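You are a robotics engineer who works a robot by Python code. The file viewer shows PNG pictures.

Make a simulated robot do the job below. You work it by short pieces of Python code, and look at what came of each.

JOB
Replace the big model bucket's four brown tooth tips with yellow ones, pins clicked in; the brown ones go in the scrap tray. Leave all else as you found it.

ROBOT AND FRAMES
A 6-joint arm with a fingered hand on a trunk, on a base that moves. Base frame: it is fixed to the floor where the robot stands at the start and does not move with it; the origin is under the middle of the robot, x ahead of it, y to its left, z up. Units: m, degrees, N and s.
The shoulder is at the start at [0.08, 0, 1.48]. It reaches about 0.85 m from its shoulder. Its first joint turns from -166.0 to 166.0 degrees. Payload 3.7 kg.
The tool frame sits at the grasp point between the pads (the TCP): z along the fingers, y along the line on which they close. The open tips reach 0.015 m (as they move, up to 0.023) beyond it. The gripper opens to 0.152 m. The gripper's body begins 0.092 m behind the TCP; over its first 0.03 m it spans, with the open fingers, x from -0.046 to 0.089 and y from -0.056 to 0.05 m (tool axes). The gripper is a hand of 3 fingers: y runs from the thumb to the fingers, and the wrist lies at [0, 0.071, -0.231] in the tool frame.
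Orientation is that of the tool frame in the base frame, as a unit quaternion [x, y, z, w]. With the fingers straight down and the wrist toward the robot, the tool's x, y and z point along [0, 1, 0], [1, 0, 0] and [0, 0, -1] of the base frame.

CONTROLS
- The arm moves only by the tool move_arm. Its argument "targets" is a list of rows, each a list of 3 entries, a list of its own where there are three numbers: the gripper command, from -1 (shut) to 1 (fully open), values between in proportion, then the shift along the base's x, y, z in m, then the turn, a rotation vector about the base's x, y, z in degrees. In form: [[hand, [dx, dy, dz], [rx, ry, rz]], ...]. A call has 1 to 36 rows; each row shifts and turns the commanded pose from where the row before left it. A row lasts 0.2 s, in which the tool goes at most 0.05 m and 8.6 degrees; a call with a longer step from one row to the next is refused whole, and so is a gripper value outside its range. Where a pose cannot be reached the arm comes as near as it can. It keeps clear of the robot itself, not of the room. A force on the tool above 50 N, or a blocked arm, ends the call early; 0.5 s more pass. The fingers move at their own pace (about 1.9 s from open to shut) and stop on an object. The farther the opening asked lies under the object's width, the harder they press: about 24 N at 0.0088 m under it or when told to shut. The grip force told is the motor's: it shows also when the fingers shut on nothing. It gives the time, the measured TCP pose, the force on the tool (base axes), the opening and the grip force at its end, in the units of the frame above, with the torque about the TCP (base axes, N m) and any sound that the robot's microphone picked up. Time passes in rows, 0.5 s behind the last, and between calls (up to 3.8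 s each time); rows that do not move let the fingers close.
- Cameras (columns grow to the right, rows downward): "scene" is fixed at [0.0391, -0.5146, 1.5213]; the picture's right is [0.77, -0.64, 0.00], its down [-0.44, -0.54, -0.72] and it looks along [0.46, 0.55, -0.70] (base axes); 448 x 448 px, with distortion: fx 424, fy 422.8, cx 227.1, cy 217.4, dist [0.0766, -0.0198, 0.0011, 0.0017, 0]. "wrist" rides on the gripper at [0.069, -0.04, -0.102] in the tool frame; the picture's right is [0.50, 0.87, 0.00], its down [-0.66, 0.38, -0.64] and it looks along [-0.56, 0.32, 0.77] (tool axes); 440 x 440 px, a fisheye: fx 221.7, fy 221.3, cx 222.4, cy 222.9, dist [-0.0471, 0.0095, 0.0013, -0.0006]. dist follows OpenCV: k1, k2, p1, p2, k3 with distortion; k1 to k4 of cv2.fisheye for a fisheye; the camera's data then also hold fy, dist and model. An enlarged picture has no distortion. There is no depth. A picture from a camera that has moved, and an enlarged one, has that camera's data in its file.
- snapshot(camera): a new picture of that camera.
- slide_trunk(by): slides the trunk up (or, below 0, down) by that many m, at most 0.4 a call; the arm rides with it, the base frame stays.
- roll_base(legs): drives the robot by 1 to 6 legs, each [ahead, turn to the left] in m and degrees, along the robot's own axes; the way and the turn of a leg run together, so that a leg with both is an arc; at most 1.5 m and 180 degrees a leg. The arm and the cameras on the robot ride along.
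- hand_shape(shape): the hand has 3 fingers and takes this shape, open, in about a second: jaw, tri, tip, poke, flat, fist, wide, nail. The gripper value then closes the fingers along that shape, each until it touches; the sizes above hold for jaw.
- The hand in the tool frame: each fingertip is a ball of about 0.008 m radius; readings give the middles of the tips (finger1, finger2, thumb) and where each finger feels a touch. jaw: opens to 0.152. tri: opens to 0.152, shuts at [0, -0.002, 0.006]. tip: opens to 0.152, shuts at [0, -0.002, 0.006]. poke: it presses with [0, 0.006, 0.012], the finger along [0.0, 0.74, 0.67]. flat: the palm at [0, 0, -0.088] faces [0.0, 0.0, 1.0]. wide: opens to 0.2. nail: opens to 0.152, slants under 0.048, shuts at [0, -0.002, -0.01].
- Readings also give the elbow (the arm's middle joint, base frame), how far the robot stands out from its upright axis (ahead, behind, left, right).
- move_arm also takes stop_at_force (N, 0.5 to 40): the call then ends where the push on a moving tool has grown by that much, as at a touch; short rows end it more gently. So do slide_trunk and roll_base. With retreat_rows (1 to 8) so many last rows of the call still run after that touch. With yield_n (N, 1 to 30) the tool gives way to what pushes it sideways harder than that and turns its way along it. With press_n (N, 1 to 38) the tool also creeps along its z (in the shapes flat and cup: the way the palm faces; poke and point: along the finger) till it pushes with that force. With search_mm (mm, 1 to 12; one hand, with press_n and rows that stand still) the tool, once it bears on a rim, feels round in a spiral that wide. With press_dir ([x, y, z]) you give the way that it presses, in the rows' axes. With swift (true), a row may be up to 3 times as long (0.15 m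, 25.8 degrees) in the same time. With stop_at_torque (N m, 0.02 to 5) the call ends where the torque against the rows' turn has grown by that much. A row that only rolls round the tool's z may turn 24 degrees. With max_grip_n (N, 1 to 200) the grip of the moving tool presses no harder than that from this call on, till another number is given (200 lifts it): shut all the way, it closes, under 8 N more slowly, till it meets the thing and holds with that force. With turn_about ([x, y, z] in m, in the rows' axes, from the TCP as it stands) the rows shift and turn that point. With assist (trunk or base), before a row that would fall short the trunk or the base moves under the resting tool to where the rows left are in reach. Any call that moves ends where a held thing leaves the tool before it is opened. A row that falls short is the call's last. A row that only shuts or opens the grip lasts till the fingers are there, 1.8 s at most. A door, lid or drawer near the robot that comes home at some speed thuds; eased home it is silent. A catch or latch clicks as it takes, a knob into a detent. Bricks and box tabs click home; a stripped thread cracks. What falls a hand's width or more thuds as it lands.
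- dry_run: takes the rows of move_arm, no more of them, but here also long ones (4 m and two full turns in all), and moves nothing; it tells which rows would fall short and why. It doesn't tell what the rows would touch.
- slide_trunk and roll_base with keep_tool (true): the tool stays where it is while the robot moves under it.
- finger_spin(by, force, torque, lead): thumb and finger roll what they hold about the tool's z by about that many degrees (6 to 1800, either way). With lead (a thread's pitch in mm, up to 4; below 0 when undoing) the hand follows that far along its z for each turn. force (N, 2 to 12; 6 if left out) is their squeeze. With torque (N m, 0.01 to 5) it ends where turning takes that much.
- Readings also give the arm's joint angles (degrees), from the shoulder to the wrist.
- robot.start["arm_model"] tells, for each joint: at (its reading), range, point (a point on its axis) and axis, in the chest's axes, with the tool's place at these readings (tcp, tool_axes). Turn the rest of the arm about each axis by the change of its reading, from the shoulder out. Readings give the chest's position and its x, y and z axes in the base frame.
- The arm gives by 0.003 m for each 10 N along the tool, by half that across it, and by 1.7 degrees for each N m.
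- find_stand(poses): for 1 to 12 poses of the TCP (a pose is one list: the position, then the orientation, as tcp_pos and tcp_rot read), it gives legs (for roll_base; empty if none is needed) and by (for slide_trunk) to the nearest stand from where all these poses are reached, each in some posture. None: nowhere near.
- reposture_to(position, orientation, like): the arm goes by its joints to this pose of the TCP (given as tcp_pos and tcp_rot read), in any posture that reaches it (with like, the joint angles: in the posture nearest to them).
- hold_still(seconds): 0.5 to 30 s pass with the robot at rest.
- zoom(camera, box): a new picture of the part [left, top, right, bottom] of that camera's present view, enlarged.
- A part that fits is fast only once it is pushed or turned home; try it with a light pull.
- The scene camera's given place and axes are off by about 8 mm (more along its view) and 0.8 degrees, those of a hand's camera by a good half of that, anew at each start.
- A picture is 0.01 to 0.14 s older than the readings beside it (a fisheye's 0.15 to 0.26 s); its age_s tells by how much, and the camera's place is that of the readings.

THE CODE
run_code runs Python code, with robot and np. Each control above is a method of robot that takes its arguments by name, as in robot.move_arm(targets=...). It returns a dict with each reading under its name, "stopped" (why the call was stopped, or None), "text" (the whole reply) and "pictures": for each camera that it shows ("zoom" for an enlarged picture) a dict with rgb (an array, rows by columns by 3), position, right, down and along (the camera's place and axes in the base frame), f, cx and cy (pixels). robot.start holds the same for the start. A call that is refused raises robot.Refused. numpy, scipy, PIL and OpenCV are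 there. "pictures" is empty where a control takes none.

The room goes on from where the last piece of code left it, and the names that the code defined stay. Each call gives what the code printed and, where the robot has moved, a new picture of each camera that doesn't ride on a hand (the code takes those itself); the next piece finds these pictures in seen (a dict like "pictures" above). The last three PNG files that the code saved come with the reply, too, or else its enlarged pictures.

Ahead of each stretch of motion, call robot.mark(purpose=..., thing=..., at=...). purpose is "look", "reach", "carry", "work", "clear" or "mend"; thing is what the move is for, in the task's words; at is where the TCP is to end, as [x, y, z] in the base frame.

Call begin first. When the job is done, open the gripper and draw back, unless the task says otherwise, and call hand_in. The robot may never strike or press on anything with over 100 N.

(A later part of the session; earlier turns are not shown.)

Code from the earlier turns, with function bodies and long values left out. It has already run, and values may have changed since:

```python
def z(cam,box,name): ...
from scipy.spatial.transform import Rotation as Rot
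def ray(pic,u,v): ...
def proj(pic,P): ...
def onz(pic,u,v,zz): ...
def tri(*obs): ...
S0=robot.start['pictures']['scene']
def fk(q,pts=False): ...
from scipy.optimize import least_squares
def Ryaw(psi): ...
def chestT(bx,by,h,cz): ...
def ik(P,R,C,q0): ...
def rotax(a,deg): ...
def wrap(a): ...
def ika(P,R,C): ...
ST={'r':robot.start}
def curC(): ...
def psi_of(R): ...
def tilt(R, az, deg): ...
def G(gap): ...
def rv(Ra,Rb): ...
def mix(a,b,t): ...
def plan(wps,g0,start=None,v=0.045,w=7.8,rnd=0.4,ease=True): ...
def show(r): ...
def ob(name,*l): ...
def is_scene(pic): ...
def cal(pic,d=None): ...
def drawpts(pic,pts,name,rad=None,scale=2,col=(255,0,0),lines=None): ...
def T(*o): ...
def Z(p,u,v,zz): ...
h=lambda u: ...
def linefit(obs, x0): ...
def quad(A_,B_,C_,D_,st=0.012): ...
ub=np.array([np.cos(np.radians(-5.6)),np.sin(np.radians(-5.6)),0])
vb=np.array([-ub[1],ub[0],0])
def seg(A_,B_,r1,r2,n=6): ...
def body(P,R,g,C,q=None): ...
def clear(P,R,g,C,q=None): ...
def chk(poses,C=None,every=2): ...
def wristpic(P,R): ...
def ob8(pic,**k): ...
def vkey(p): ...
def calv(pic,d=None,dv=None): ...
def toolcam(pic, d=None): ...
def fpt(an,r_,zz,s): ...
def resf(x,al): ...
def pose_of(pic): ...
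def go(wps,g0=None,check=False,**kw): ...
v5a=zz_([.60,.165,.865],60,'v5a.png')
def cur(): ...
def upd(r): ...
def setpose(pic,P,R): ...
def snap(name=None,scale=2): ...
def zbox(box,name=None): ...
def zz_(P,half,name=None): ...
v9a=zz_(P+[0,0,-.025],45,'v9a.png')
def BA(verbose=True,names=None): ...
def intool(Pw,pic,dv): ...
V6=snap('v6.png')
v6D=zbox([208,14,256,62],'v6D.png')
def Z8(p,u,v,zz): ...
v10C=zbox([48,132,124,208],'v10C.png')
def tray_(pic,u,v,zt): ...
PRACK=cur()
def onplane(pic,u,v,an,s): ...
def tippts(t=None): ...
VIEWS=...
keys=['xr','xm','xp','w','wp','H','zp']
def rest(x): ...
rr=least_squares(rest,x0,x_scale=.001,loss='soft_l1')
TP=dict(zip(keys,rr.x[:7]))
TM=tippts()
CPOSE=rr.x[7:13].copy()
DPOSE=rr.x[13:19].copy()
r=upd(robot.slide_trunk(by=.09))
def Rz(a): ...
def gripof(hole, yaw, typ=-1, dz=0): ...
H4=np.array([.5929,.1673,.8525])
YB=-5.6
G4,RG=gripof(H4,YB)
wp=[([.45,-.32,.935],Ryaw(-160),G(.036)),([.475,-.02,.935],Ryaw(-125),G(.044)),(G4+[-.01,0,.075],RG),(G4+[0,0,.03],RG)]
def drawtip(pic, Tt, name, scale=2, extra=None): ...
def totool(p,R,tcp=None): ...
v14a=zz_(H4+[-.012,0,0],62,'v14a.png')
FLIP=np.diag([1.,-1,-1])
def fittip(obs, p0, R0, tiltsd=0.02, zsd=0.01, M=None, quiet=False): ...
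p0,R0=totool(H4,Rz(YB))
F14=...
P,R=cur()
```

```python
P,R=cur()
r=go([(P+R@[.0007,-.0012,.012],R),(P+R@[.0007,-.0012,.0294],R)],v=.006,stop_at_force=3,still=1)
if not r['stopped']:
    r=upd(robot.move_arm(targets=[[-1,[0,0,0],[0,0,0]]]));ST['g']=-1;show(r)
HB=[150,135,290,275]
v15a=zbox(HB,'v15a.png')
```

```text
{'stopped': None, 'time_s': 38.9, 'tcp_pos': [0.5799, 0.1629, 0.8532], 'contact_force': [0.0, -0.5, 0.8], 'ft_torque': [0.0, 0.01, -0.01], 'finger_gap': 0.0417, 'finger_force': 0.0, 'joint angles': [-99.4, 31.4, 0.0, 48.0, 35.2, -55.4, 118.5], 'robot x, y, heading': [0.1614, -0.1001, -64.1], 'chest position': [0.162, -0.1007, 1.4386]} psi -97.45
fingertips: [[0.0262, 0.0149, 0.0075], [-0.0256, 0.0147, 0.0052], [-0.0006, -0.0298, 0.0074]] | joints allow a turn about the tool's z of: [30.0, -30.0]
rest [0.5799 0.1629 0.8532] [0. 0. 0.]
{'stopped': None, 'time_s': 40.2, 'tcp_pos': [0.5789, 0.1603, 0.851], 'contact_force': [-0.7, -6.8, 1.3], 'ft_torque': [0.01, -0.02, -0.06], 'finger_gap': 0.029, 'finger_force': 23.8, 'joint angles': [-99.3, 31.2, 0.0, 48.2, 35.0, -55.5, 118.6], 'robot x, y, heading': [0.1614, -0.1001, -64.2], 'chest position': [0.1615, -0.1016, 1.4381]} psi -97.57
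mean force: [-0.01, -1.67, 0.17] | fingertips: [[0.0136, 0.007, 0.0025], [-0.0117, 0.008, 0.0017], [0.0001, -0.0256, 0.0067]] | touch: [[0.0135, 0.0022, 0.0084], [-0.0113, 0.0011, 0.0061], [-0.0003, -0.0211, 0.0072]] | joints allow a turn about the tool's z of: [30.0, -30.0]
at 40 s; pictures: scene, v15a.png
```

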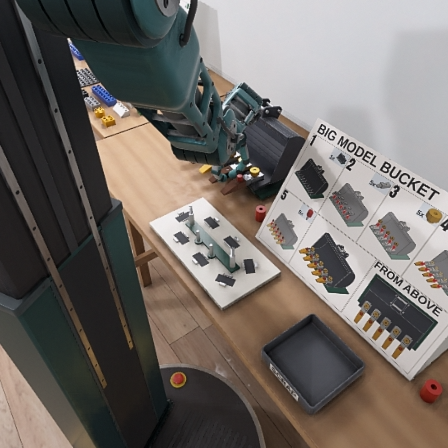

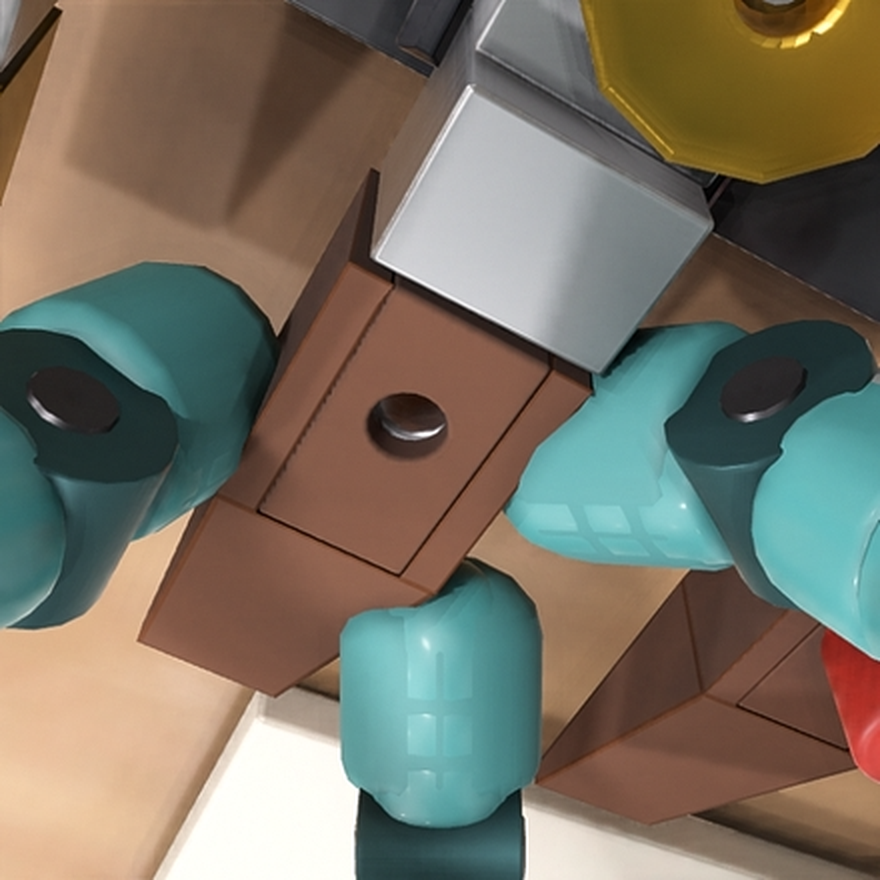

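```python
p0,R0=totool(H4,Rz(YB))
F15=fittip([(v15a,dict(hole=(408,426),rtL=(349,263),mtL=(219,495),mtR=(437,594),ptL=(136,641),ptR=(276,697),rbL=(374,168)))],p0,R0)
P,R=cur();PSEAT4=(P,R)
robot.mark(purpose='work',thing='brown tip of the fourth tooth',at=(P-ub*.034).tolist())
rows=[[-1,(-ub*.003-vb*.001).tolist(),[0,0,0]]]+[[-1,(-ub*.005).tolist(),[0,0,0]]]*6+[[-1,(-ub*.002).tolist(),[0,0,0]]]+[[-1,[0,0,0],[0,0,0]]]
r=upd(robot.move_arm(targets=rows,stop_at_force=20));show(r)
v16a=zbox([160,95,310,245],'v16a.png');v16b=zbox(HB,'v16b.png')
```

```text
pos mm [ 12.6  -10.18  -1.11] ypr [ 0.58 -0.42 -1.63] sd [0.27 0.13 0.46] [0.41 0.25 0.16] res [ 1.   0.5  1.3 -1.7 -1.   0.5 -0.4  0.3  0.7 -0.5 -0.1 -0.3 -2.   0.9 -1.4  0.3  0. ]
{'stopped': None, 'time_s': 42.5, 'tcp_pos': [0.5454, 0.1647, 0.8516], 'contact_force': [-0.9, -0.3, -0.6], 'ft_torque': [0.0, -0.03, 0.01], 'finger_gap': 0.0291, 'finger_force': 24.3, 'joint angles': [-102.2, 24.7, 0.0, 59.7, 32.2, -58.0, 124.6], 'robot x, y, heading': [0.1614, -0.1001, -64.1], 'chest position': [0.1611, -0.1003, 1.4377]} psi -97.45
fingertips: [[0.0114, 0.0068, 0.0035], [-0.0118, 0.0074, 0.0026], [0.0001, -0.0256, 0.0067]] | touch: [[0.0126, 0.0018, 0.0065], [-0.0113, 0.0016, 0.0049], [-0.0002, -0.0207, 0.0056]] | joints allow a turn about the tool's z of: [30.0, -50.0]
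at 42 s; pictures: scene, v16a.png, v16b.png
```

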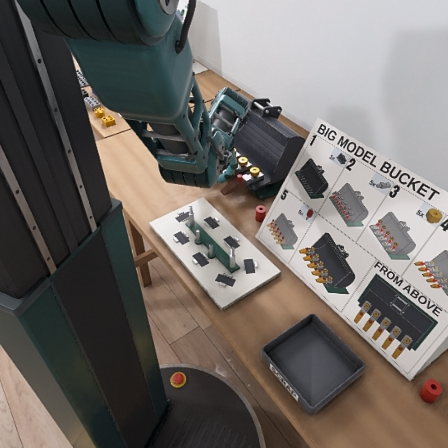

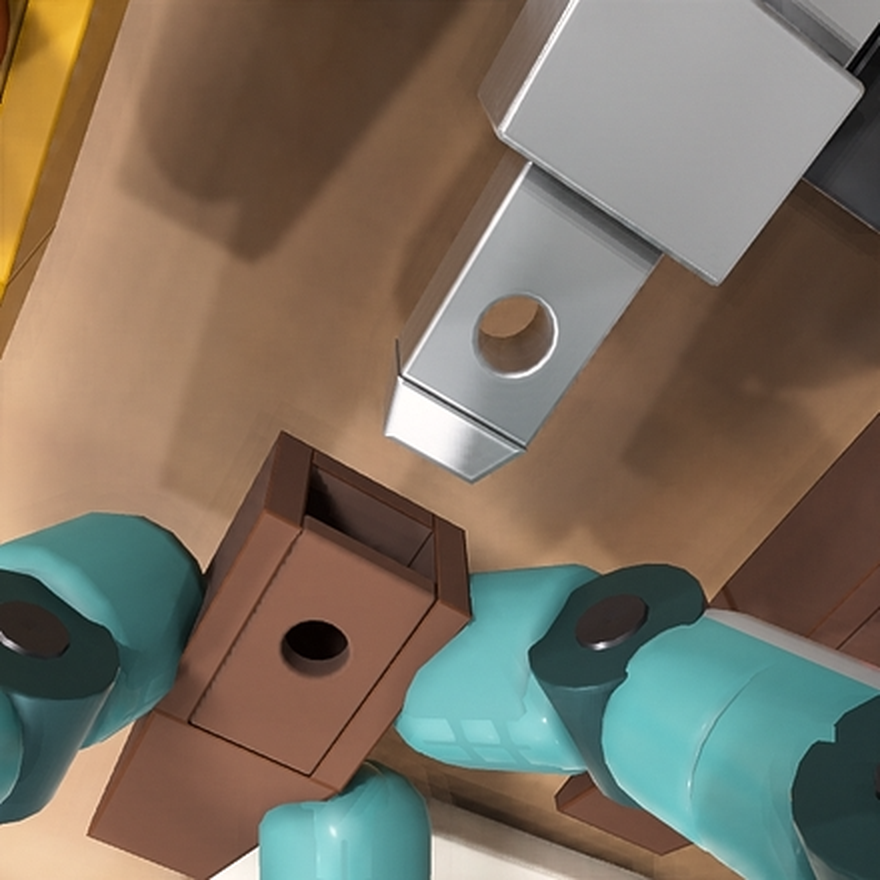

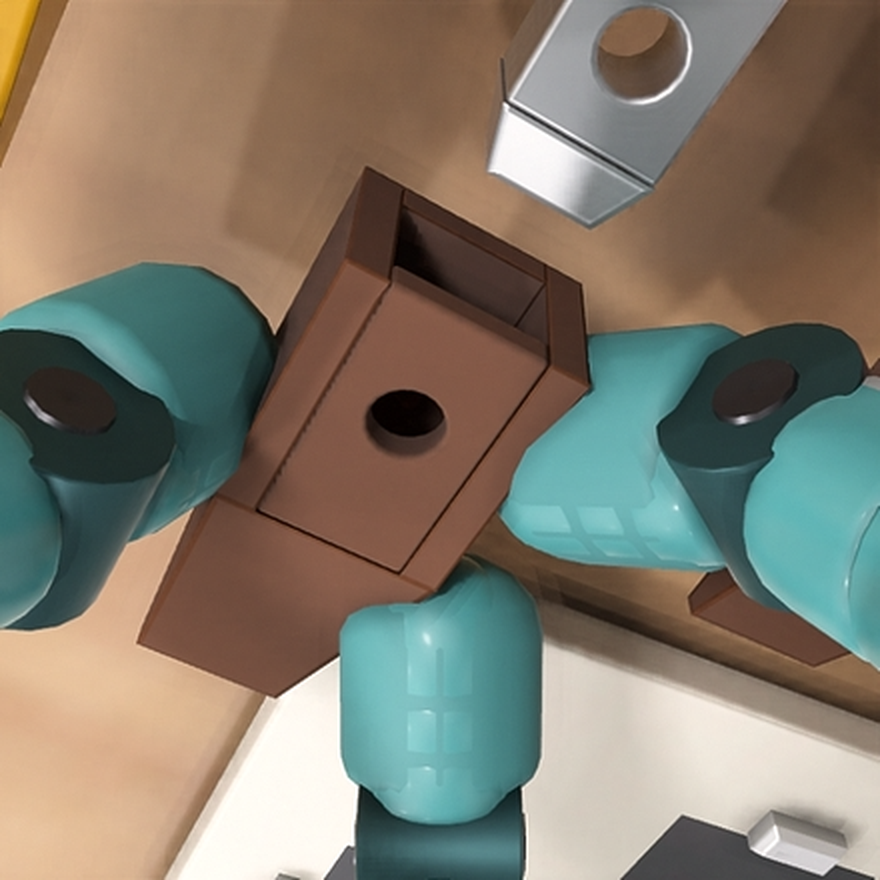

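```python
NP=dict(xb=.012,wb=.0107,zb=0.,xc=.029,zc=0.,xn=-.009,wn=.0072,zn=-.0035,xk=-.013,wk=.0055,zk=-.005)
def nosepts(t):
    o={'nh':[0,0,t['zn']]}
    for s,n in((1,'L'),(-1,'R')):
        o['b'+n]=[t['xb'],s*t['wb'],t['zb']];o['c'+n]=[t['xc'],s*t['wb'],t['zc']];o['n'+n]=[t['xn'],s*t['wn'],t['zn']];o['k'+n]=[t['xk'],s*t['wk'],t['zk']]
    return {k:np.array(v,float) for k,v in o.items()}
nk=list(NP)
seat=lambda pic:totool(H4,Rz(YB),pic['tcp'])
GR=[([(v14a,dict(hole=(510,369),rtL=(456,206),rtR=(681,325),mtL=(331,441),mtR=(534,538),ptL=(247,615),ptR=(379,669),rbL=(469,129),bL=(470,197),bR=(681,314),cL=(555,27),cR=(779,155)))],seat(v14a),1),
 ([(v15a,dict(hole=(408,426),rtL=(349,263),mtL=(219,495),mtR=(437,594),ptL=(136,641),ptR=(276,697),rbL=(374,168),bL=(374,258),bR=(603,374),cL=(472,85),cR=(714,227)))],seat(v15a),1),
 ([(v9a,dict(hole=(473,307),rtL=(415,116),rtR=(677,263),rbL=(428,18),bL=(432,108),bR=(676,244),cR=(795,69)))],seat(v9a),1),
 ([(v5a,dict(rtL=(380,355),rtR=(557,455),mtL=(272,548),mtR=(440,628),ptR=(301,749),rbL=(389,296),bL=(390,352),bR=(557,447),cL=(458,224),cR=(634,325)))],seat(v5a),0),
 ([(v16a,dict(bL=(500,135),bR=(718,287),cR=(866,86),nh=(516,335),nL=(400,372),nR=(526,447),kL=(387,434),kR=(472,483))),(v16b,dict(nh=(642,54),nL=(506,98),nR=(655,185),kL=(488,171),kR=(591,228)))],seat(v16a),1),
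 ([(v16a,dict(hole=(315,649),rtL=(266,510),rtR=(471,621),rbL=(281,431),rbR=(465,532),mtL=(156,710),mtR=(341,793),ptL=(88,836))),(v16b,dict(hole=(405,424),rtL=(346,260),rtR=(590,386),rbL=(366,167),rbR=(581,284),mtL=(218,494),mtR=(436,592),ptL=(136,641),ptR=(276,698)))],F15,0),
 ([(VIEWS[0][0],VIEWS[0][1])],totool(CPOSE[:3],Rz(179),v10C['tcp']),0),([(VIEWS[1][0],VIEWS[1][1])],totool(DPOSE[:3],Rz(248.5),v6D['tcp']),0)]
def resj(x):
    M=tippts(dict(zip(keys,x[:7])));M.update(nosepts(dict(zip(nk,x[7:18]))));o=[]
    for i,(obs,(p0,R0),fix) in enumerate(GR):
        p=x[18+6*i:24+6*i];R=Rot.from_rotvec(p[3:]).as_matrix()@R0
        for pic,pts in obs:
            q=toolcam(pic)
            for n,(u,v) in pts.items(): o+=list((proj(q,p0+p[:3]+R@M[n])-[h(u),h(v)])/.8)
        o+=list(p[3:5]/(.01 if i!=5 else .05))+[p[2]/(.0006 if fix else .01)]
    o+=[(x[17]-x[14]+.0015)/.001]
    return np.array(o)
rj=least_squares(resj,np.r_[[TP[k] for k in keys],[NP[k] for k in nk],np.zeros(6*len(GR))],x_scale=.001,loss='soft_l1',f_scale=2)
print(dict(zip(keys+nk,(rj.x[:18]*1000).round(2).tolist())));print(rj.fun.round(1))
for i,g in enumerate(GR):
    p=rj.x[18+6*i:24+6*i];print(((g[1][0]+p[:3])*1000).round(2),(p[:3]*1000).round(2),Rot.from_matrix(FLIP@Rot.from_rotvec(p[3:]).as_matrix()@g[1][1]).as_euler('ZYX',degrees=True).round(2))
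TP=dict(zip(keys,rj.x[:7]));NP=dict(zip(nk,rj.x[7:18]));TM=tippts();NM=nosepts(NP);AM={**TM,**NM}
print('tray',[Z(S0,u,v,.82) for u,v in((314,314),(364,367),(312,409),(262,350))],[Z8(V6,u,v,.82) for u,v in((333,618),(261,680),(344,750))])
```

```text
{'xr': 11.32, 'xm': -15.57, 'xp': -53.05, 'w': 11.37, 'wp': 8.97, 'H': 17.86, 'zp': -15.5, 'xb': 12.47, 'wb': 10.6, 'zb': 0.17, 'xc': 27.9, 'zc': -0.36, 'xn': -7.76, 'wn': 6.88, 'zn': -4.9, 'xk': -13.75, 'wk': 4.86, 'zk': -6.08}
[ 0.1 -0.9 -0.5 -1.1 -0.9  0.1  0.4  0.3  1.8 -0.5 -0.6  0.1  0.6  1.3 -0.5 -0.2 -0.5  0.5 -1.  -1.4  1.8  0.1  0.1  2.6 -0.1  3.8 -0.4  3.3  1.5
  4.1  0.   0.5  1.   1.2  0.2 -0.3 -0.3 -0.9 -0.7 -0.5  0.2 -1.9 -0.6 -3.1  2.3  0.3 -1.8 -0.9 -0.9 -1.4  1.5  0.4  0.3 -0.2 -0.  -0.7 -0.1 -1.8
 -1.6  1.2 -0.1 -0.1  0.5  0.4  0.7  1.  -1.   1.9  0.1 -0.6  1.1 -0.5  0.3  0.9 -0.9 -0.4  0.5  0.7  0.8 -1.  -0.2  0.2 -0.  -0.7 -1.4  2.6 -1.1
 -0.1  0.7  0.2  1.6  0.4  0.2 -0.4  1.3 -0.9 -0.3  0.9 -1.2 -0.   0.1  0.6  0.5 -0.2 -1.   0.3  0.  -0.1 -0.9 -0.3  0.2  0.2  0.3  0.2  0.6 -0.1
  0.  -0.1 -0.3  0.5 -0.   0.6  0.8 -0.8 -0.1  0.2 -2.5  0.5  0.5 -0.8 -0.6 -1.3 -0.4 -0.5 -0.8 -0.5 -1.1  1.3  0.8  0.4 -0.2  0.1  0.1  0.5  0.4
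  0.1  0.5 -1.3  0.6 -0.3  0.1  0.8  0.8  0.2 -0.3  0.1  0.1  0.  -0.6  0.5  2.2 -0.5  0.1 -1.3 -1.2  0.2 -0.9  0.4 -0.4 -0.3  0.8 -0.1 -0.8 -0.1
  2.   0.9  0.6  0.   0.1  0.5 -0.5  0.1 -0.2 -0.  -1.  -0.3 -0.1  0.4  0.9  0.4  0.8 -0.1 -1.4 -0.9  1.  -0.1  0.5  0.1  0.6  0.   0.3]
[14.22 -9.19 28.67] [ 0.95  0.35 -0.25] [ 1.7  -2.18 -0.24]
[12.73 -9.88 -1.29] [-0.22 -1.1   0.23] [ 0.28 -0.96 -0.83]
[ 1.19 -0.16 51.66] [ 0.39 -0.07  0.06] [ 0.41 -1.08 -0.35]
[ 0.07 -3.76 59.41] [ 1.13 -1.25  3.81] [ 0.33 -0.91  0.12]
[ 47.09 -10.06  -0.91] [ 0.33 -1.32 -0.03] [ 0.74 -0.28 -0.29]
[ 12.45 -10.37  -0.83] [-0.15 -0.19  0.28] [ 0.99 -0.66 -1.47]
[-56.66 -93.62  49.98] [-0.74 -0.34  0.94] [-101.42    0.14   -0.18]
[157.98 -52.48 354.14] [ 0.05 -0.02  0.32] [-35.73   9.51 -30.45]
tray [array([ 0.4602, -0.2575,  0.82  ]), array([ 0.448 , -0.3827,  0.82  ]), array([ 0.3254, -0.3755,  0.82  ]), array([ 0.3316, -0.2508,  0.82  ])] [array([ 0.4532, -0.4   ,  0.82  ]), array([ 0.456 , -0.2623,  0.82  ]), array([ 0.3298, -0.2514,  0.82  ])]
at 42 s; pictures: none, as the robot has not moved
```

```python
TC=np.array([.391,-.318,0]);TY=-3.5
def traypose(lane,typ,zz): return TC+Rz(TY)@[.0085,lane+typ*.0104,zz],Ryaw(TY+typ*91)
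Pd,Rd=traypose(-.014,-1,.824)
wp=[([.535,.16,.912],Ryaw(-100)),([.48,-.05,.915],Ryaw(-108)),(Pd+[.02,.06,.065],tilt(Ryaw(-100),-35,5)),(Pd+[0,0,.04],Rd)]
go(wp,check=1);chk([(Pd,Rd,-1)])
```

```text
0 [0.541 0.163 0.875] psi -98 D 0.541 (42, [-102, 23, 68, 30, -63, 130]) [(0.076, 'bucket', 'cam'), (0.086, 'stand', 'finger')]
1 [0.532 0.147 0.91 ] psi -100 D 0.505 (36, [-102, 19, 82, 27, -71, 136]) [(0.091, 'bucket', 'cam'), (0.093, 'stand', 'finger')]
2 [0.521 0.106 0.913] psi -102 D 0.476 (36, [-98, 13, 91, 28, -75, 136]) [(0.079, 'stand', 'finger'), (0.103, 'board', 'finger')]
3 [0.51  0.065 0.913] psi -104 D 0.451 (37, [-94, 8, 98, 29, -78, 134]) [(0.072, 'board', 'finger'), (0.079, 'stand', 'finger')]
4 [0.499 0.023 0.914] psi -105 D 0.428 (34, [-88, 3, 105, 30, -81, 132]) [(0.057, 'board', 'finger'), (0.084, 'stand', 'finger')]
5 [ 0.488 -0.018  0.914] psi -106 D 0.41 (31, [-82, -1, 110, 32, -84, 127]) [(0.051, 'board', 'cam'), (0.067, 'stand', 'finger')]
6 [ 0.477 -0.06   0.912] psi -106 D 0.396 (27, [-74, -5, 113, 35, -88, 121]) [(0.049, 'stand', 'finger'), (0.053, 'board', 'cam')]
7 [ 0.466 -0.101  0.909] psi -106 D 0.387 (23, [-66, -8, 115, 37, -92, 114]) [(0.056, 'stand', 'finger'), (0.061, 'board', 'cam')]
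8 [ 0.455 -0.142  0.905] psi -105 D 0.384 (18, [-56, -10, 116, 39, -97, 104]) [(0.068, 'board', 'cam'), (0.075, 'stand', 'finger')]
9 [ 0.445 -0.183  0.9  ] psi -103 D 0.386 (12, [-46, -10, 116, 40, -103, 95]) [(0.076, 'board', 'cam'), (0.097, 'stand', 'finger')]
10 [ 0.434 -0.224  0.896] psi -102 D 0.392 (6, [-36, -10, 114, 40, -109, 85]) [(0.084, 'board', 'cam'), (0.125, 'stand', 'finger')]
11 [ 0.423 -0.266  0.891] psi -101 D 0.402 (1, [-27, -8, 112, 39, -114, 75]) [(0.091, 'board', 'cam'), (0.16, 'stand', 'finger')]
12 [ 0.411 -0.305  0.88 ] psi -98 D 0.427 (-5, [-19, -4, 105, 37, -120, 65]) [(0.094, 'board', 'cam'), (0.159, 'small', 'finger')]
13 [ 0.402 -0.332  0.869] psi -96 D 0.452 (-8, [-15, 0, 98, 34, -123, 58]) [(0.092, 'board', 'cam'), (0.135, 'small', 'finger')]
14 [ 0.398 -0.343  0.864] psi -94 D 0.463 (-9, [-13, 2, 95, 32, -124, 55]) [(0.092, 'board', 'cam'), (0.126, 'small', 'finger')]
15 would fall short: row 13, 14, 15 (row 13: joint 5 at its end (1 is at the shoulder); short by 0.033 m and 2.0 degrees; no clear posture reaches the last pose from here; it does with the base 0.3 m ahead and 0.0 to the left; it does with the tool turned by [-11.0, -10.0, 0.0] degrees about the base axes; with assist the robot looks for a place from which the rows are in reach)
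fingertips at the las
0 [ 0.398 -0.343  0.824] psi -94 D 0.494 (-1, [-13, 3, 85, 30, -116, 50]) [(0.072, 'board', 'cam'), (0.11, 'small', 'finger')]
at 42 s; pictures: scene
```

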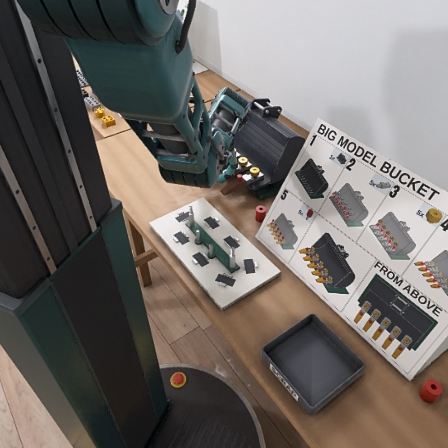

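```python
Pd,Rd=traypose(-.014,-1,.832);Rd=tilt(Rd,-40,15)
wp=[([.535,.16,.912],Ryaw(-100)),([.48,-.05,.915],Ryaw(-108)),(Pd+[.02,.06,.06],tilt(Ryaw(-100),-35,15)),(Pd+[0,0,.025],Rd)]
rows,poses=plan(wp,-1);chk(poses[-5:],every=1);t=robot.dry_run(targets=rows)['text'];print(t[:200])
if t.startswith('every'):
    robot.mark(purpose='carry',thing='brown tip to the scrap tray',at=Pd.tolist())
    go(wp,still=1);V17=snap('v17.png')
```

```text
0 [ 0.433 -0.227  0.897] psi -102 D 0.373 (13, [-36, -15, 119, 38, -102, 80]) [(0.097, 'board', 'finger'), (0.124, 'stand', 'finger')]
1 [ 0.422 -0.269  0.893] psi -101 D 0.38 (8, [-26, -14, 117, 37, -107, 67]) [(0.103, 'board', 'finger'), (0.158, 'stand', 'finger')]
2 [ 0.41  -0.307  0.878] psi -99 D 0.401 (5, [-17, -12, 112, 35, -110, 55]) [(0.104, 'board', 'finger'), (0.167, 'small', 'finger')]
3 [ 0.402 -0.332  0.863] psi -96 D 0.42 (3, [-12, -9, 107, 32, -112, 48]) [(0.103, 'board', 'finger'), (0.145, 'small', 'finger')]
4 [ 0.398 -0.343  0.857] psi -95 D 0.429 (3, [-11, -8, 105, 31, -112, 45]) [(0.103, 'board', 'finger'), (0.137, 'small', 'finger')]
every row is in reach
fingertips at the last pose, as now bent (base frame): [[0.409, -0.351, 0.858], [0.386, -0.35, 0.853], [0.401, -0.319, 0.847]]
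{'stopped': None, 'time_s': 46.2, 'tcp_pos': [0.3977, -0.342, 0.8586], 'contact_force': [0.2, 0.0, 0.1], 'ft_torque': [-0.03, -0.01, -0.02], 'finger_gap': 0.0306, 'finger_force': 24.1, 'joint angles': [-10.6, -8.1, 0.0, 104.8, 30.3, -112.3, 44.1], 'robot x, y, heading': [0.1614, -0.1, -64.1], 'chest position': [0.1607, -0.1003, 1.4377]} psi -95.09
fingertips: [[0.0114, 0.0068, 0.0035], [-0.0118, 0.0074, 0.0026], [-0.0001, -0.0254, 0.0061]] | touch: [[0.0117, 0.0017, 0.0066], [-0.0121, 0.0021, 0.0048], [0.0001, -0.0209, 0.0061]] | joints allow a turn about the tool's z of: [70.0, -10.0]
rest [ 0.3977 -0.342   0.8586] [-0.04  0.17  0.32]
at 46 s; pictures: scene, v17.png
```

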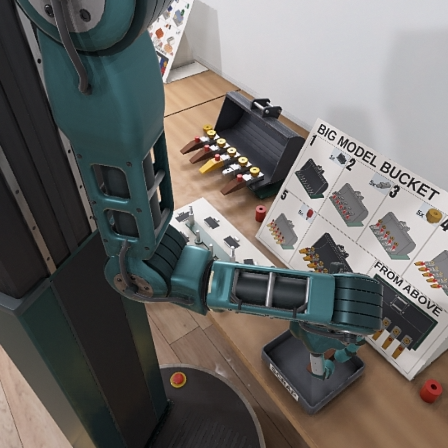

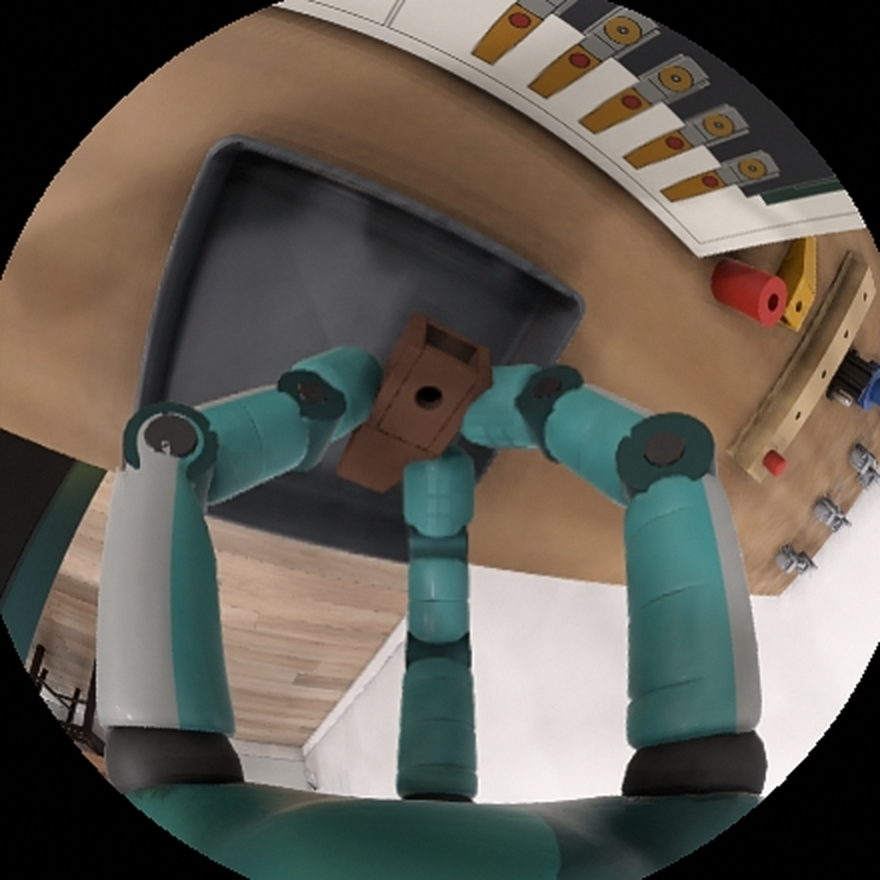

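```python
print([Z8(V17,u,v,.824) for u,v in((222,135),(586,300))],T((V17,h(222),h(135)),(S0,314,313.5)),T((V17,h(586),h(300)),(S0,364.5,367)))
r=upd(robot.move_arm(targets=[[-1,[0,0,-.005],[0,0,0]]]*7,stop_at_force=2.5));show(r)
print('low point',min((cur()[0]+cur()[1]@(F15[0]+F15[1]@v))[2] for v in list(TM.values())+[np.array([TP['xp'],s*TP['wp'],-TP['H']]) for s in(1,-1)]))
r=upd(robot.move_arm(targets=[[G(.048),[0,0,0],[0,0,0]]]));ST['g']=G(.048);show(r)
V18=snap('v18.png')
HC=CPOSE[:3].copy();YC=179.1
GC,RC=gripof(HC,YC);print(GC,psi_of(RC))
P,R=cur()
wp=[(P+[0,0,.06],tilt(Ryaw(-85),-40,25)),([.43,-.40,.90],tilt(Ryaw(-40),-45,34)),([.46,-.46,.905],tilt(Ryaw(15),-47,24),G(.044)),([.50,-.525,.895],tilt(Ryaw(65),-47,6)),(GC+[0,0,.04],RC)]
go(wp,check=2)
```

```text
[array([ 0.456 , -0.2543,  0.824 ]), array([ 0.4503, -0.3836,  0.824 ])] (array([ 0.456 , -0.2578,  0.8286]), [0.002, 0.002]) (array([ 0.4492, -0.3842,  0.8216]), [0.0015, 0.0015])
{'stopped': "stopped in row 7: the force on the tool changed by as much as was asked; the commanded pose now lies on the row's line, as far along as the tool got", 'time_s': 48.3, 'tcp_pos': [0.3976, -0.3437, 0.8298], 'contact_force': [0.5, -0.9, -0.1], 'ft_torque': [0.0, 0.01, 0.02], 'finger_gap': 0.0305, 'finger_force': 24.2, 'joint angles': [-10.6, -7.8, 0.0, 98.5, 29.2, -107.1, 41.1], 'robot x, y, heading': [0.1614, -0.1001, -64.1], 'chest position': [0.1607, -0.1005, 1.4377]} psi -95.08
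fingertips: [[0.0114, 0.0068, 0.0035], [-0.0118, 0.0074, 0.0026], [-0.0001, -0.0254, 0.0061]] | touch: [[0.0121, 0.002, 0.0068], [-0.0124, 0.0019, 0.0049], [-0.0001, -0.0215, 0.0064]] | joints allow a turn about the tool's z of: [80.0, -30.0] | stopped in row 7: the force on the tool changed by as much as was asked; the commanded pose now lies on the row's line, as far along as the tool got
low point 0.801933776945392
{'stopped': None, 'time_s': 49.8, 'tcp_pos': [0.3977, -0.3437, 0.8301], 'contact_force': [0.1, 0.3, 0.1], 'ft_torque': [0.01, 0.03, 0.01], 'finger_gap': 0.0486, 'finger_force': 0.0, 'joint angles': [-10.6, -7.8, 0.0, 98.5, 29.3, -107.1, 41.1], 'robot x, y, heading': [0.1614, -0.1001, -64.1], 'chest position': [0.1608, -0.1004, 1.4377]} psi -95.08
mean force: [0.09, 0.04, -0.04] | fingertips: [[0.0267, 0.0164, 0.0062], [-0.0274, 0.0161, 0.0056], [0.0, -0.0326, 0.0056]] | joints allow a turn about the tool's z of: [80.0, -30.0]
[ 0.5323 -0.5173  0.8164] 87.39999999999999
0 [ 0.398 -0.344  0.849] psi -93 D 0.43 (6, [-11, -9, 104, 29, -109, 39]) [(0.085, 'board', 'finger'), (0.122, 'small', 'finger')]
2 [ 0.403 -0.353  0.889] psi -81 D 0.39 (2, [-13, -12, 115, 23, -113, 29]) [(0.1, 'board', 'finger'), (0.129, 'small', 'finger')]
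4 [ 0.413 -0.371  0.895] psi -66 D 0.392 (1, [-17, -9, 114, 13, -114, 17]) [(0.091, 'board', 'finger'), (0.119, 'small', 'finger')]
6 [ 0.424 -0.39   0.898] psi -49 D 0.398 (1, [-20, -7, 113, 2, -114, 4]) [(0.082, 'board', 'finger'), (0.107, 'small', 'finger')]
8 [ 0.434 -0.408  0.9  ] psi -31 D 0.409 (1, [-22, -4, 110, -8, -114, -10]) [(0.075, 'board', 'finger'), (0.093, 'small', 'finger')]
10 [ 0.442 -0.425  0.902] psi -14 D 0.423 (2, [-24, -1, 106, -17, -113, -24]) [(0.07, 'board', 'finger'), (0.082, 'small', 'finger')]
12 [ 0.451 -0.441  0.903] psi 1 D 0.438 (5, [-26, 3, 102, -27, -110, -38]) [(0.066, 'board', 'finger'), (0.075, 'small', 'finger')]
14 [ 0.46  -0.459  0.904] psi 16 D 0.454 (9, [-26, 6, 98, -34, -106, -53]) [(0.062, 'board', 'finger'), (0.064, 'small', 'finger')]
16 [ 0.471 -0.477  0.902] psi 29 D 0.471 (16, [-26, 10, 92, -38, -99, -67]) [(0.055, 'small', 'finger'), (0.059, 'board', 'finger')]
18 [ 0.482 -0.496  0.899] psi 43 D 0.492 (23, [-25, 14, 86, -40, -92, -81]) [(0.049, 'small', 'finger'), (0.061, 'board', 'finger')]
20 [ 0.494 -0.514  0.896] psi 58 D 0.513 (31, [-24, 18, 79, -40, -84, -95]) [(0.049, 'small', 'finger'), (0.068, 'board', 'finger')]
22 [ 0.511 -0.522  0.882] psi 72 D 0.535 (40, [-24, 22, 70, -38, -75, -106]) [(0.043, 'small', 'finger'), (0.058, 'board', 'finger')]
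24 [ 0.529 -0.518  0.86 ] psi 85 D 0.556 (50, [-25, 25, 61, -36, -65, -115]) [(0.03, 'small', 'finger'), (0.046, 'board', 'finger')]
25 [ 0.532 -0.517  0.856] psi 87 D 0.56 (52, [-25, 26, 59, -35, -63, -116]) [(0.029, 'small', 'finger'), (0.043, 'board', 'palm')]
26 every row is in reach
fingertips at the last pose, as now bent (base frame): [[0.506, -0.499, 0.849], [0.561, -0.502, 0.849], [0.531, -0.548, 0.849]]
at 50 s; pictures: scene, v18.png
```

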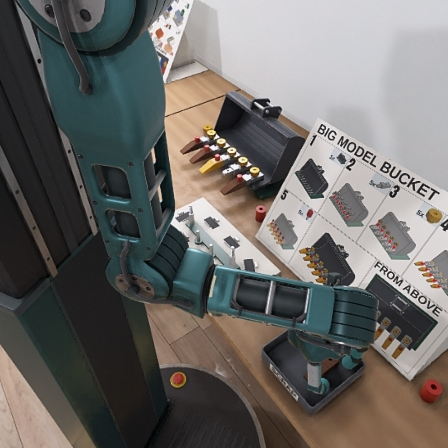

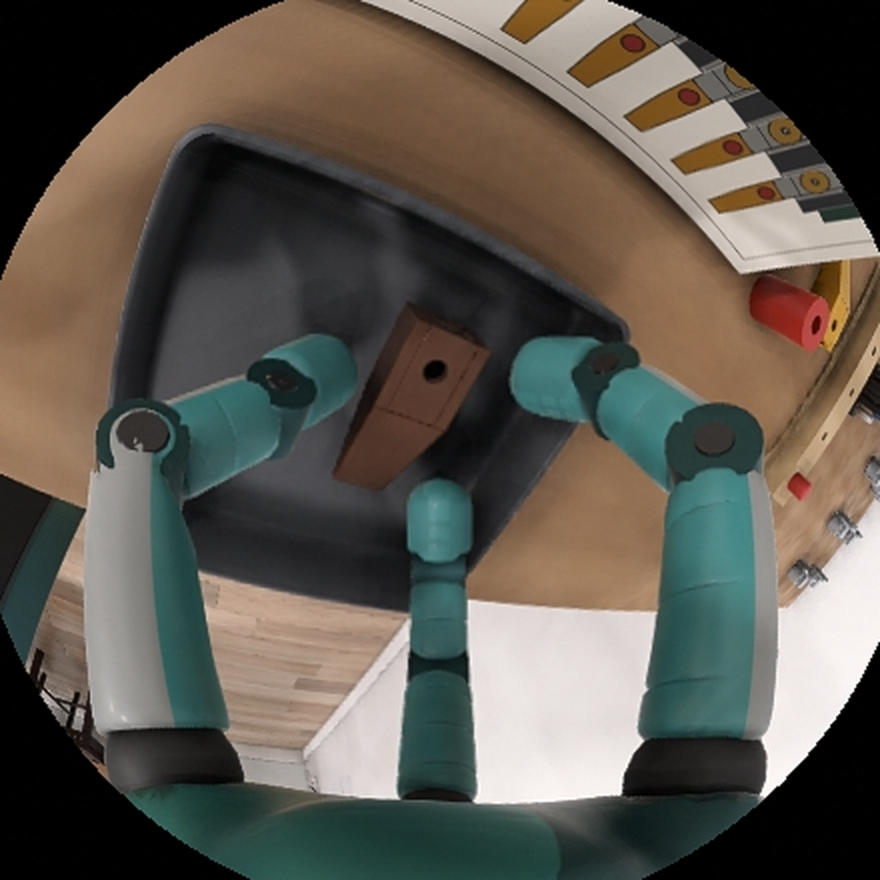

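```python
wp=[(P+[0,0,.06],tilt(Ryaw(-85),-40,28)),([.43,-.40,.90],tilt(Ryaw(-40),-45,38)),([.46,-.46,.905],tilt(Ryaw(15),-47,26),G(.044)),([.50,-.525,.895],tilt(Ryaw(65),-47,6)),(GC+[0,0,.036],RC)]
robot.mark(purpose='reach',thing='yellow tip beside the rack',at=GC.tolist())
go(wp,still=2)
v19a=zz_(HC+Rz(YC)@[-.015,0,-.005],62,'v19a.png');V19=snap('v19.png')
```

```text
{'stopped': None, 'time_s': 55.7, 'tcp_pos': [0.5332, -0.5166, 0.8506], 'contact_force': [0.4, 0.3, 0.6], 'ft_torque': [0.02, 0.0, 0.0], 'finger_gap': 0.0426, 'finger_force': 0.1, 'joint angles': [-25.3, 25.9, 0.0, 57.4, -35.9, -62.5, -115.0], 'robot x, y, heading': [0.1614, -0.1001, -64.1], 'chest position': [0.1607, -0.1004, 1.4377]} psi 87.25
mean force: [-0.05, 0.26, -0.18] | fingertips: [[0.0257, 0.0146, 0.0059], [-0.0261, 0.0144, 0.0065], [0.0001, -0.0299, 0.0056]] | joints allow a turn about the tool's z of: [40.0, -40.0]
rest [ 0.5332 -0.5166  0.8506] [ 0.01  0.23 -0.15]
at 56 s; pictures: scene, v19a.png, v19.png
```

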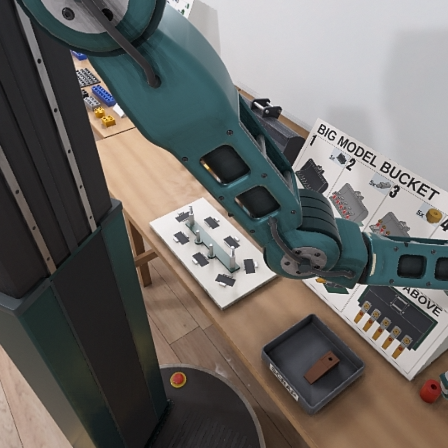

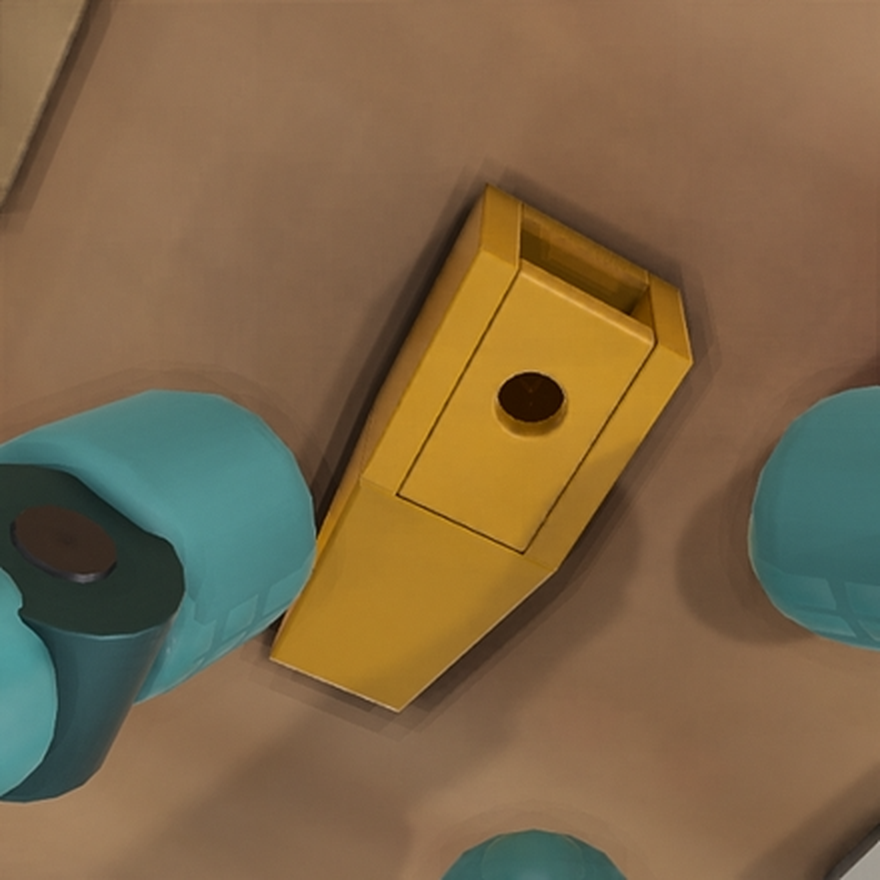

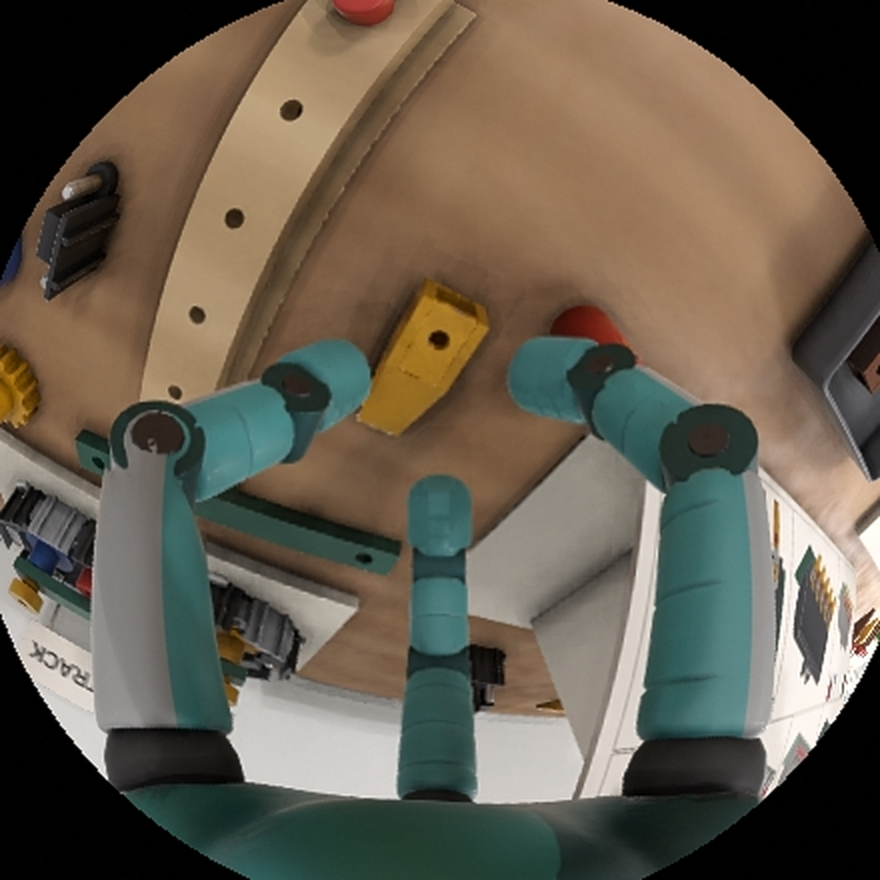

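```python
p0,R0=totool(HC,Rz(YC))
F19=fittip([(v19a,dict(hole=(531,403),rtL=(479,249),rtR=(693,361),rbL=(487,182),rbR=(679,286),mtL=(360,477),mtR=(557,569),ptL=(270,658),ptR=(400,712)))],p0,R0,tiltsd=.01)
P,R=cur();HC=P+R@F19[0];YC=Rot.from_matrix(R@F19[1]).as_euler('ZYX',degrees=True)[0];print(HC,YC)
def gripof(hole,yaw,typ=-1,dz=0):
    return np.array(hole)+Rz(yaw)@[-.0135,typ*.0085,-.0005+dz],Ryaw(yaw+typ*90.8)
GC,RC=gripof(HC,YC);print(GC,GC-P)
r=go([(GC+[0,0,.018],RC),(GC,RC)],v=.006,stop_at_force=3,still=1)
if not r['stopped']:
    r=upd(robot.move_arm(targets=[[-1,[0,0,0],[0,0,0]]]));ST['g']=-1;show(r)
v20a=zbox(HB,'v20a.png')
```

```text
pos mm [12.61 -7.75 33.49] ypr [1.74 0.39 0.16] sd [0.18 0.12 0.44] [0.31 0.23 0.14] res [ 0.2  0.5  0.4 -1.4 -0.4 -0.3 -0.3 -0.5 -0.1  0.9  0.   0.9 -0.3  0.3  0.3 -0.1  0.2 -0.5  0.3 -0.3  0. ]
[ 0.5201 -0.5237  0.8172] 178.98858402448747
[ 0.5337 -0.5155  0.8167] [ 0.0005  0.0011 -0.0339]
{'stopped': None, 'time_s': 57.7, 'tcp_pos': [0.5322, -0.5171, 0.8176], 'contact_force': [-0.6, -0.3, -0.4], 'ft_torque': [0.0, -0.03, 0.03], 'finger_gap': 0.0426, 'finger_force': 0.0, 'joint angles': [-25.4, 28.2, 0.0, 45.7, -39.4, -54.1, -108.8], 'robot x, y, heading': [0.1614, -0.1001, -64.1], 'chest position': [0.1609, -0.1005, 1.4377]} psi 88.28
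fingertips: [[0.0257, 0.0146, 0.0059], [-0.0261, 0.0144, 0.0065], [0.0001, -0.0299, 0.0056]] | joints allow a turn about the tool's z of: [20.0, -40.0]
rest [ 0.5322 -0.5171  0.8176] [-0.12 -0.11  0.09]
{'stopped': None, 'time_s': 58.8, 'tcp_pos': [0.5323, -0.5171, 0.8175], 'contact_force': [-0.4, 0.1, 1.1], 'ft_torque': [-0.02, -0.01, -0.02], 'finger_gap': 0.0295, 'finger_force': 24.0, 'joint angles': [-25.4, 28.2, 0.0, 45.7, -39.4, -54.1, -108.8], 'robot x, y, heading': [0.1614, -0.1001, -64.1], 'chest position': [0.161, -0.1006, 1.4377]} psi 88.17
mean force: [-0.01, -0.13, 0.27] | fingertips: [[0.0115, 0.0058, 0.0029], [-0.0107, 0.0064, 0.0015], [0.0003, -0.0264, 0.0074]] | touch: [[0.0106, 0.0009, 0.0081], [-0.0104, 0.0006, 0.0074], [0.0, -0.0218, 0.0059]] | joints allow a turn about the tool's z of: [20.0, -40.0]
at 59 s; pictures: scene, v20a.png
```

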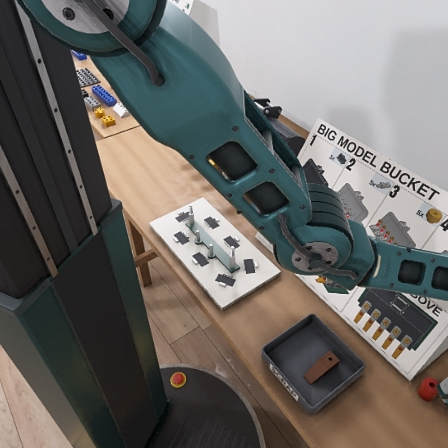

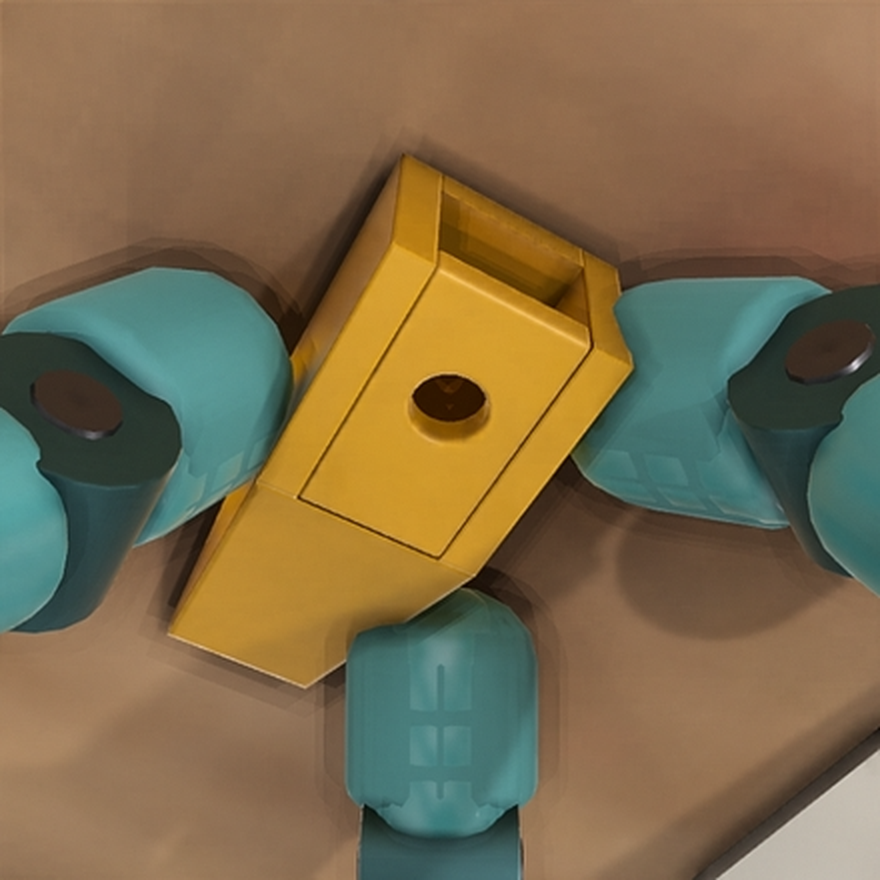

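```python
P,R=cur()
FH=(np.array([.0140,-.0105,-.0005]),FLIP@Rz(.8))
def tcp_for(tipP,tipR,F):
    R=tipR@F[1].T;return tipP-R@F[0],R
Ppre,Rpre=tcp_for(H4-ub*.037,Rz(YB),FH);print(Ppre,psi_of(Rpre))
wp=[(P+[0,-.003,.065],Ryaw(84)),([.475,-.48,.905],tilt(Ryaw(35),-48,18)),([.455,-.40,.91],tilt(Ryaw(-25),-42,38)),([.455,-.27,.915],tilt(Ryaw(-68),-22,30)),([.48,-.06,.92],tilt(Ryaw(-98),20,4)),(Ppre+[-.008,-.01,.055],Rpre),(Ppre,Rpre)]
go(wp,check=2)
```

```text
[0.541 0.162 0.852] -96.4
0 [ 0.532 -0.518  0.842] psi 87 D 0.57 (52, [-25, 27, 54, -37, -60, -113]) [(0.035, 'small', 'finger'), (0.038, 'board', 'palm')]
2 [ 0.52  -0.512  0.886] psi 74 D 0.532 (40, [-26, 22, 72, -37, -75, -107]) [(0.05, 'board', 'finger'), (0.052, 'small', 'finger')]
4 [ 0.504 -0.5    0.894] psi 60 D 0.509 (31, [-26, 17, 80, -39, -84, -95]) [(0.049, 'small', 'finger'), (0.054, 'board', 'finger')]
6 [ 0.488 -0.488  0.9  ] psi 46 D 0.489 (24, [-27, 13, 87, -41, -91, -82]) [(0.051, 'small', 'finger'), (0.062, 'board', 'finger')]
8 [ 0.476 -0.472  0.904] psi 32 D 0.47 (16, [-27, 10, 93, -38, -99, -69]) [(0.057, 'small', 'finger'), (0.064, 'board', 'finger')]
10 [ 0.469 -0.455  0.907] psi 19 D 0.451 (11, [-27, 6, 98, -33, -104, -55]) [(0.064, 'small', 'finger'), (0.065, 'board', 'finger')]
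12 [ 0.464 -0.436  0.908] psi 6 D 0.432 (7, [-27, 2, 104, -26, -108, -41]) [(0.068, 'board', 'finger'), (0.072, 'small', 'finger')]
14 [ 0.459 -0.415  0.909] psi -8 D 0.414 (5, [-27, -2, 109, -18, -110, -25]) [(0.072, 'board', 'finger'), (0.083, 'small', 'finger')]
16 [ 0.456 -0.388  0.91 ] psi -25 D 0.397 (4, [-28, -6, 113, -8, -111, -9]) [(0.076, 'board', 'finger'), (0.1, 'small', 'finger')]
18 [ 0.455 -0.35   0.912] psi -43 D 0.384 (1, [-29, -8, 116, 4, -114, 7]) [(0.079, 'board', 'finger'), (0.129, 'small', 'finger')]
20 [ 0.455 -0.309  0.914] psi -59 D 0.373 (0, [-30, -11, 119, 17, -115, 23]) [(0.082, 'board', 'finger'), (0.164, 'small', 'finger')]
22 [ 0.458 -0.255  0.915] psi -72 D 0.363 (4, [-35, -14, 121, 28, -111, 43]) [(0.083, 'board', 'finger'), (0.151, 'stand', 'finger')]
24 [ 0.466 -0.18   0.917] psi -82 D 0.363 (10, [-52, -13, 121, 34, -105, 73]) [(0.079, 'board', 'finger'), (0.096, 'stand', 'finger')]
26 [ 0.476 -0.098  0.919] psi -92 D 0.379 (19, [-67, -8, 117, 37, -96, 101]) [(0.066, 'stand', 'finger'), (0.074, 'board', 'finger')]
28 [ 0.492 -0.012  0.917] psi -97 D 0.411 (28, [-82, -1, 109, 36, -87, 119]) [(0.06, 'board', 'finger'), (0.073, 'stand', 'finger')]
30 [0.513 0.073 0.912] psi -97 D 0.458 (36, [-94, 9, 96, 31, -79, 128]) [(0.078, 'board', 'finger'), (0.078, 'stand', 'finger')]
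32 [0.535 0.153 0.894] psi -96 D 0.522 (42, [-102, 21, 75, 30, -69, 130]) [(0.086, 'stand', 'finger'), (0.087, 'bucket', 'cam')]
34 [0.541 0.162 0.852] psi -96 D 0.557 (48, [-102, 24, 61, 32, -59, 124]) [(0.073, 'bucket', 'cam'), (0.077, 'stand', 'finger')]
35 every row is in reach
fingertips at the last pose, as now bent (base frame): [[0.552, 0.156, 0.85], [0.53, 0.159, 0.85], [0.544, 0.19, 0.844]]
at 59 s; pictures: scene
```

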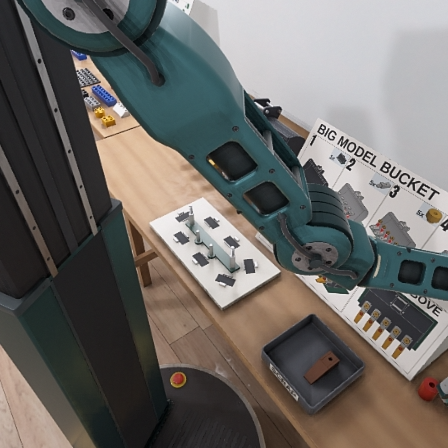

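```python
wp[3]=([.455,-.27,.915],tilt(Ryaw(-70),-24,33))
robot.mark(purpose='carry',thing='yellow tip to the fourth tooth',at=Ppre.tolist())
go(wp,still=2,v=.048,w=8.3)
NB=[160,95,310,245]
v21a=zbox(NB,'v21a.png');v21b=zbox(HB,'v21b.png')
```

```text
{'stopped': None, 'time_s': 66.3, 'tcp_pos': [0.5416, 0.163, 0.8519], 'contact_force': [-1.2, 0.6, 0.1], 'ft_torque': [0.01, 0.01, -0.01], 'finger_gap': 0.0301, 'finger_force': 24.2, 'joint angles': [-102.5, 24.3, 0.0, 60.6, 31.9, -58.7, 124.3], 'robot x, y, heading': [0.1614, -0.1, -64.1], 'chest position': [0.161, -0.1004, 1.4377]} psi -96.42
mean force: [-0.23, 0.1, -0.34] | fingertips: [[0.0101, 0.0064, 0.0025], [-0.0091, 0.0047, 0.0022], [-0.0002, -0.0271, 0.0057]] | touch: [[0.0095, 0.0, 0.0054], [-0.0084, 0.0008, 0.0068], [0.0008, -0.0228, 0.0065]] | joints allow a turn about the tool's z of: [30.0, -50.0]
rest [0.5416 0.163  0.8519] [-0.34  0.02 -0.02]
at 66 s; pictures: scene, v21a.png, v21b.png
```

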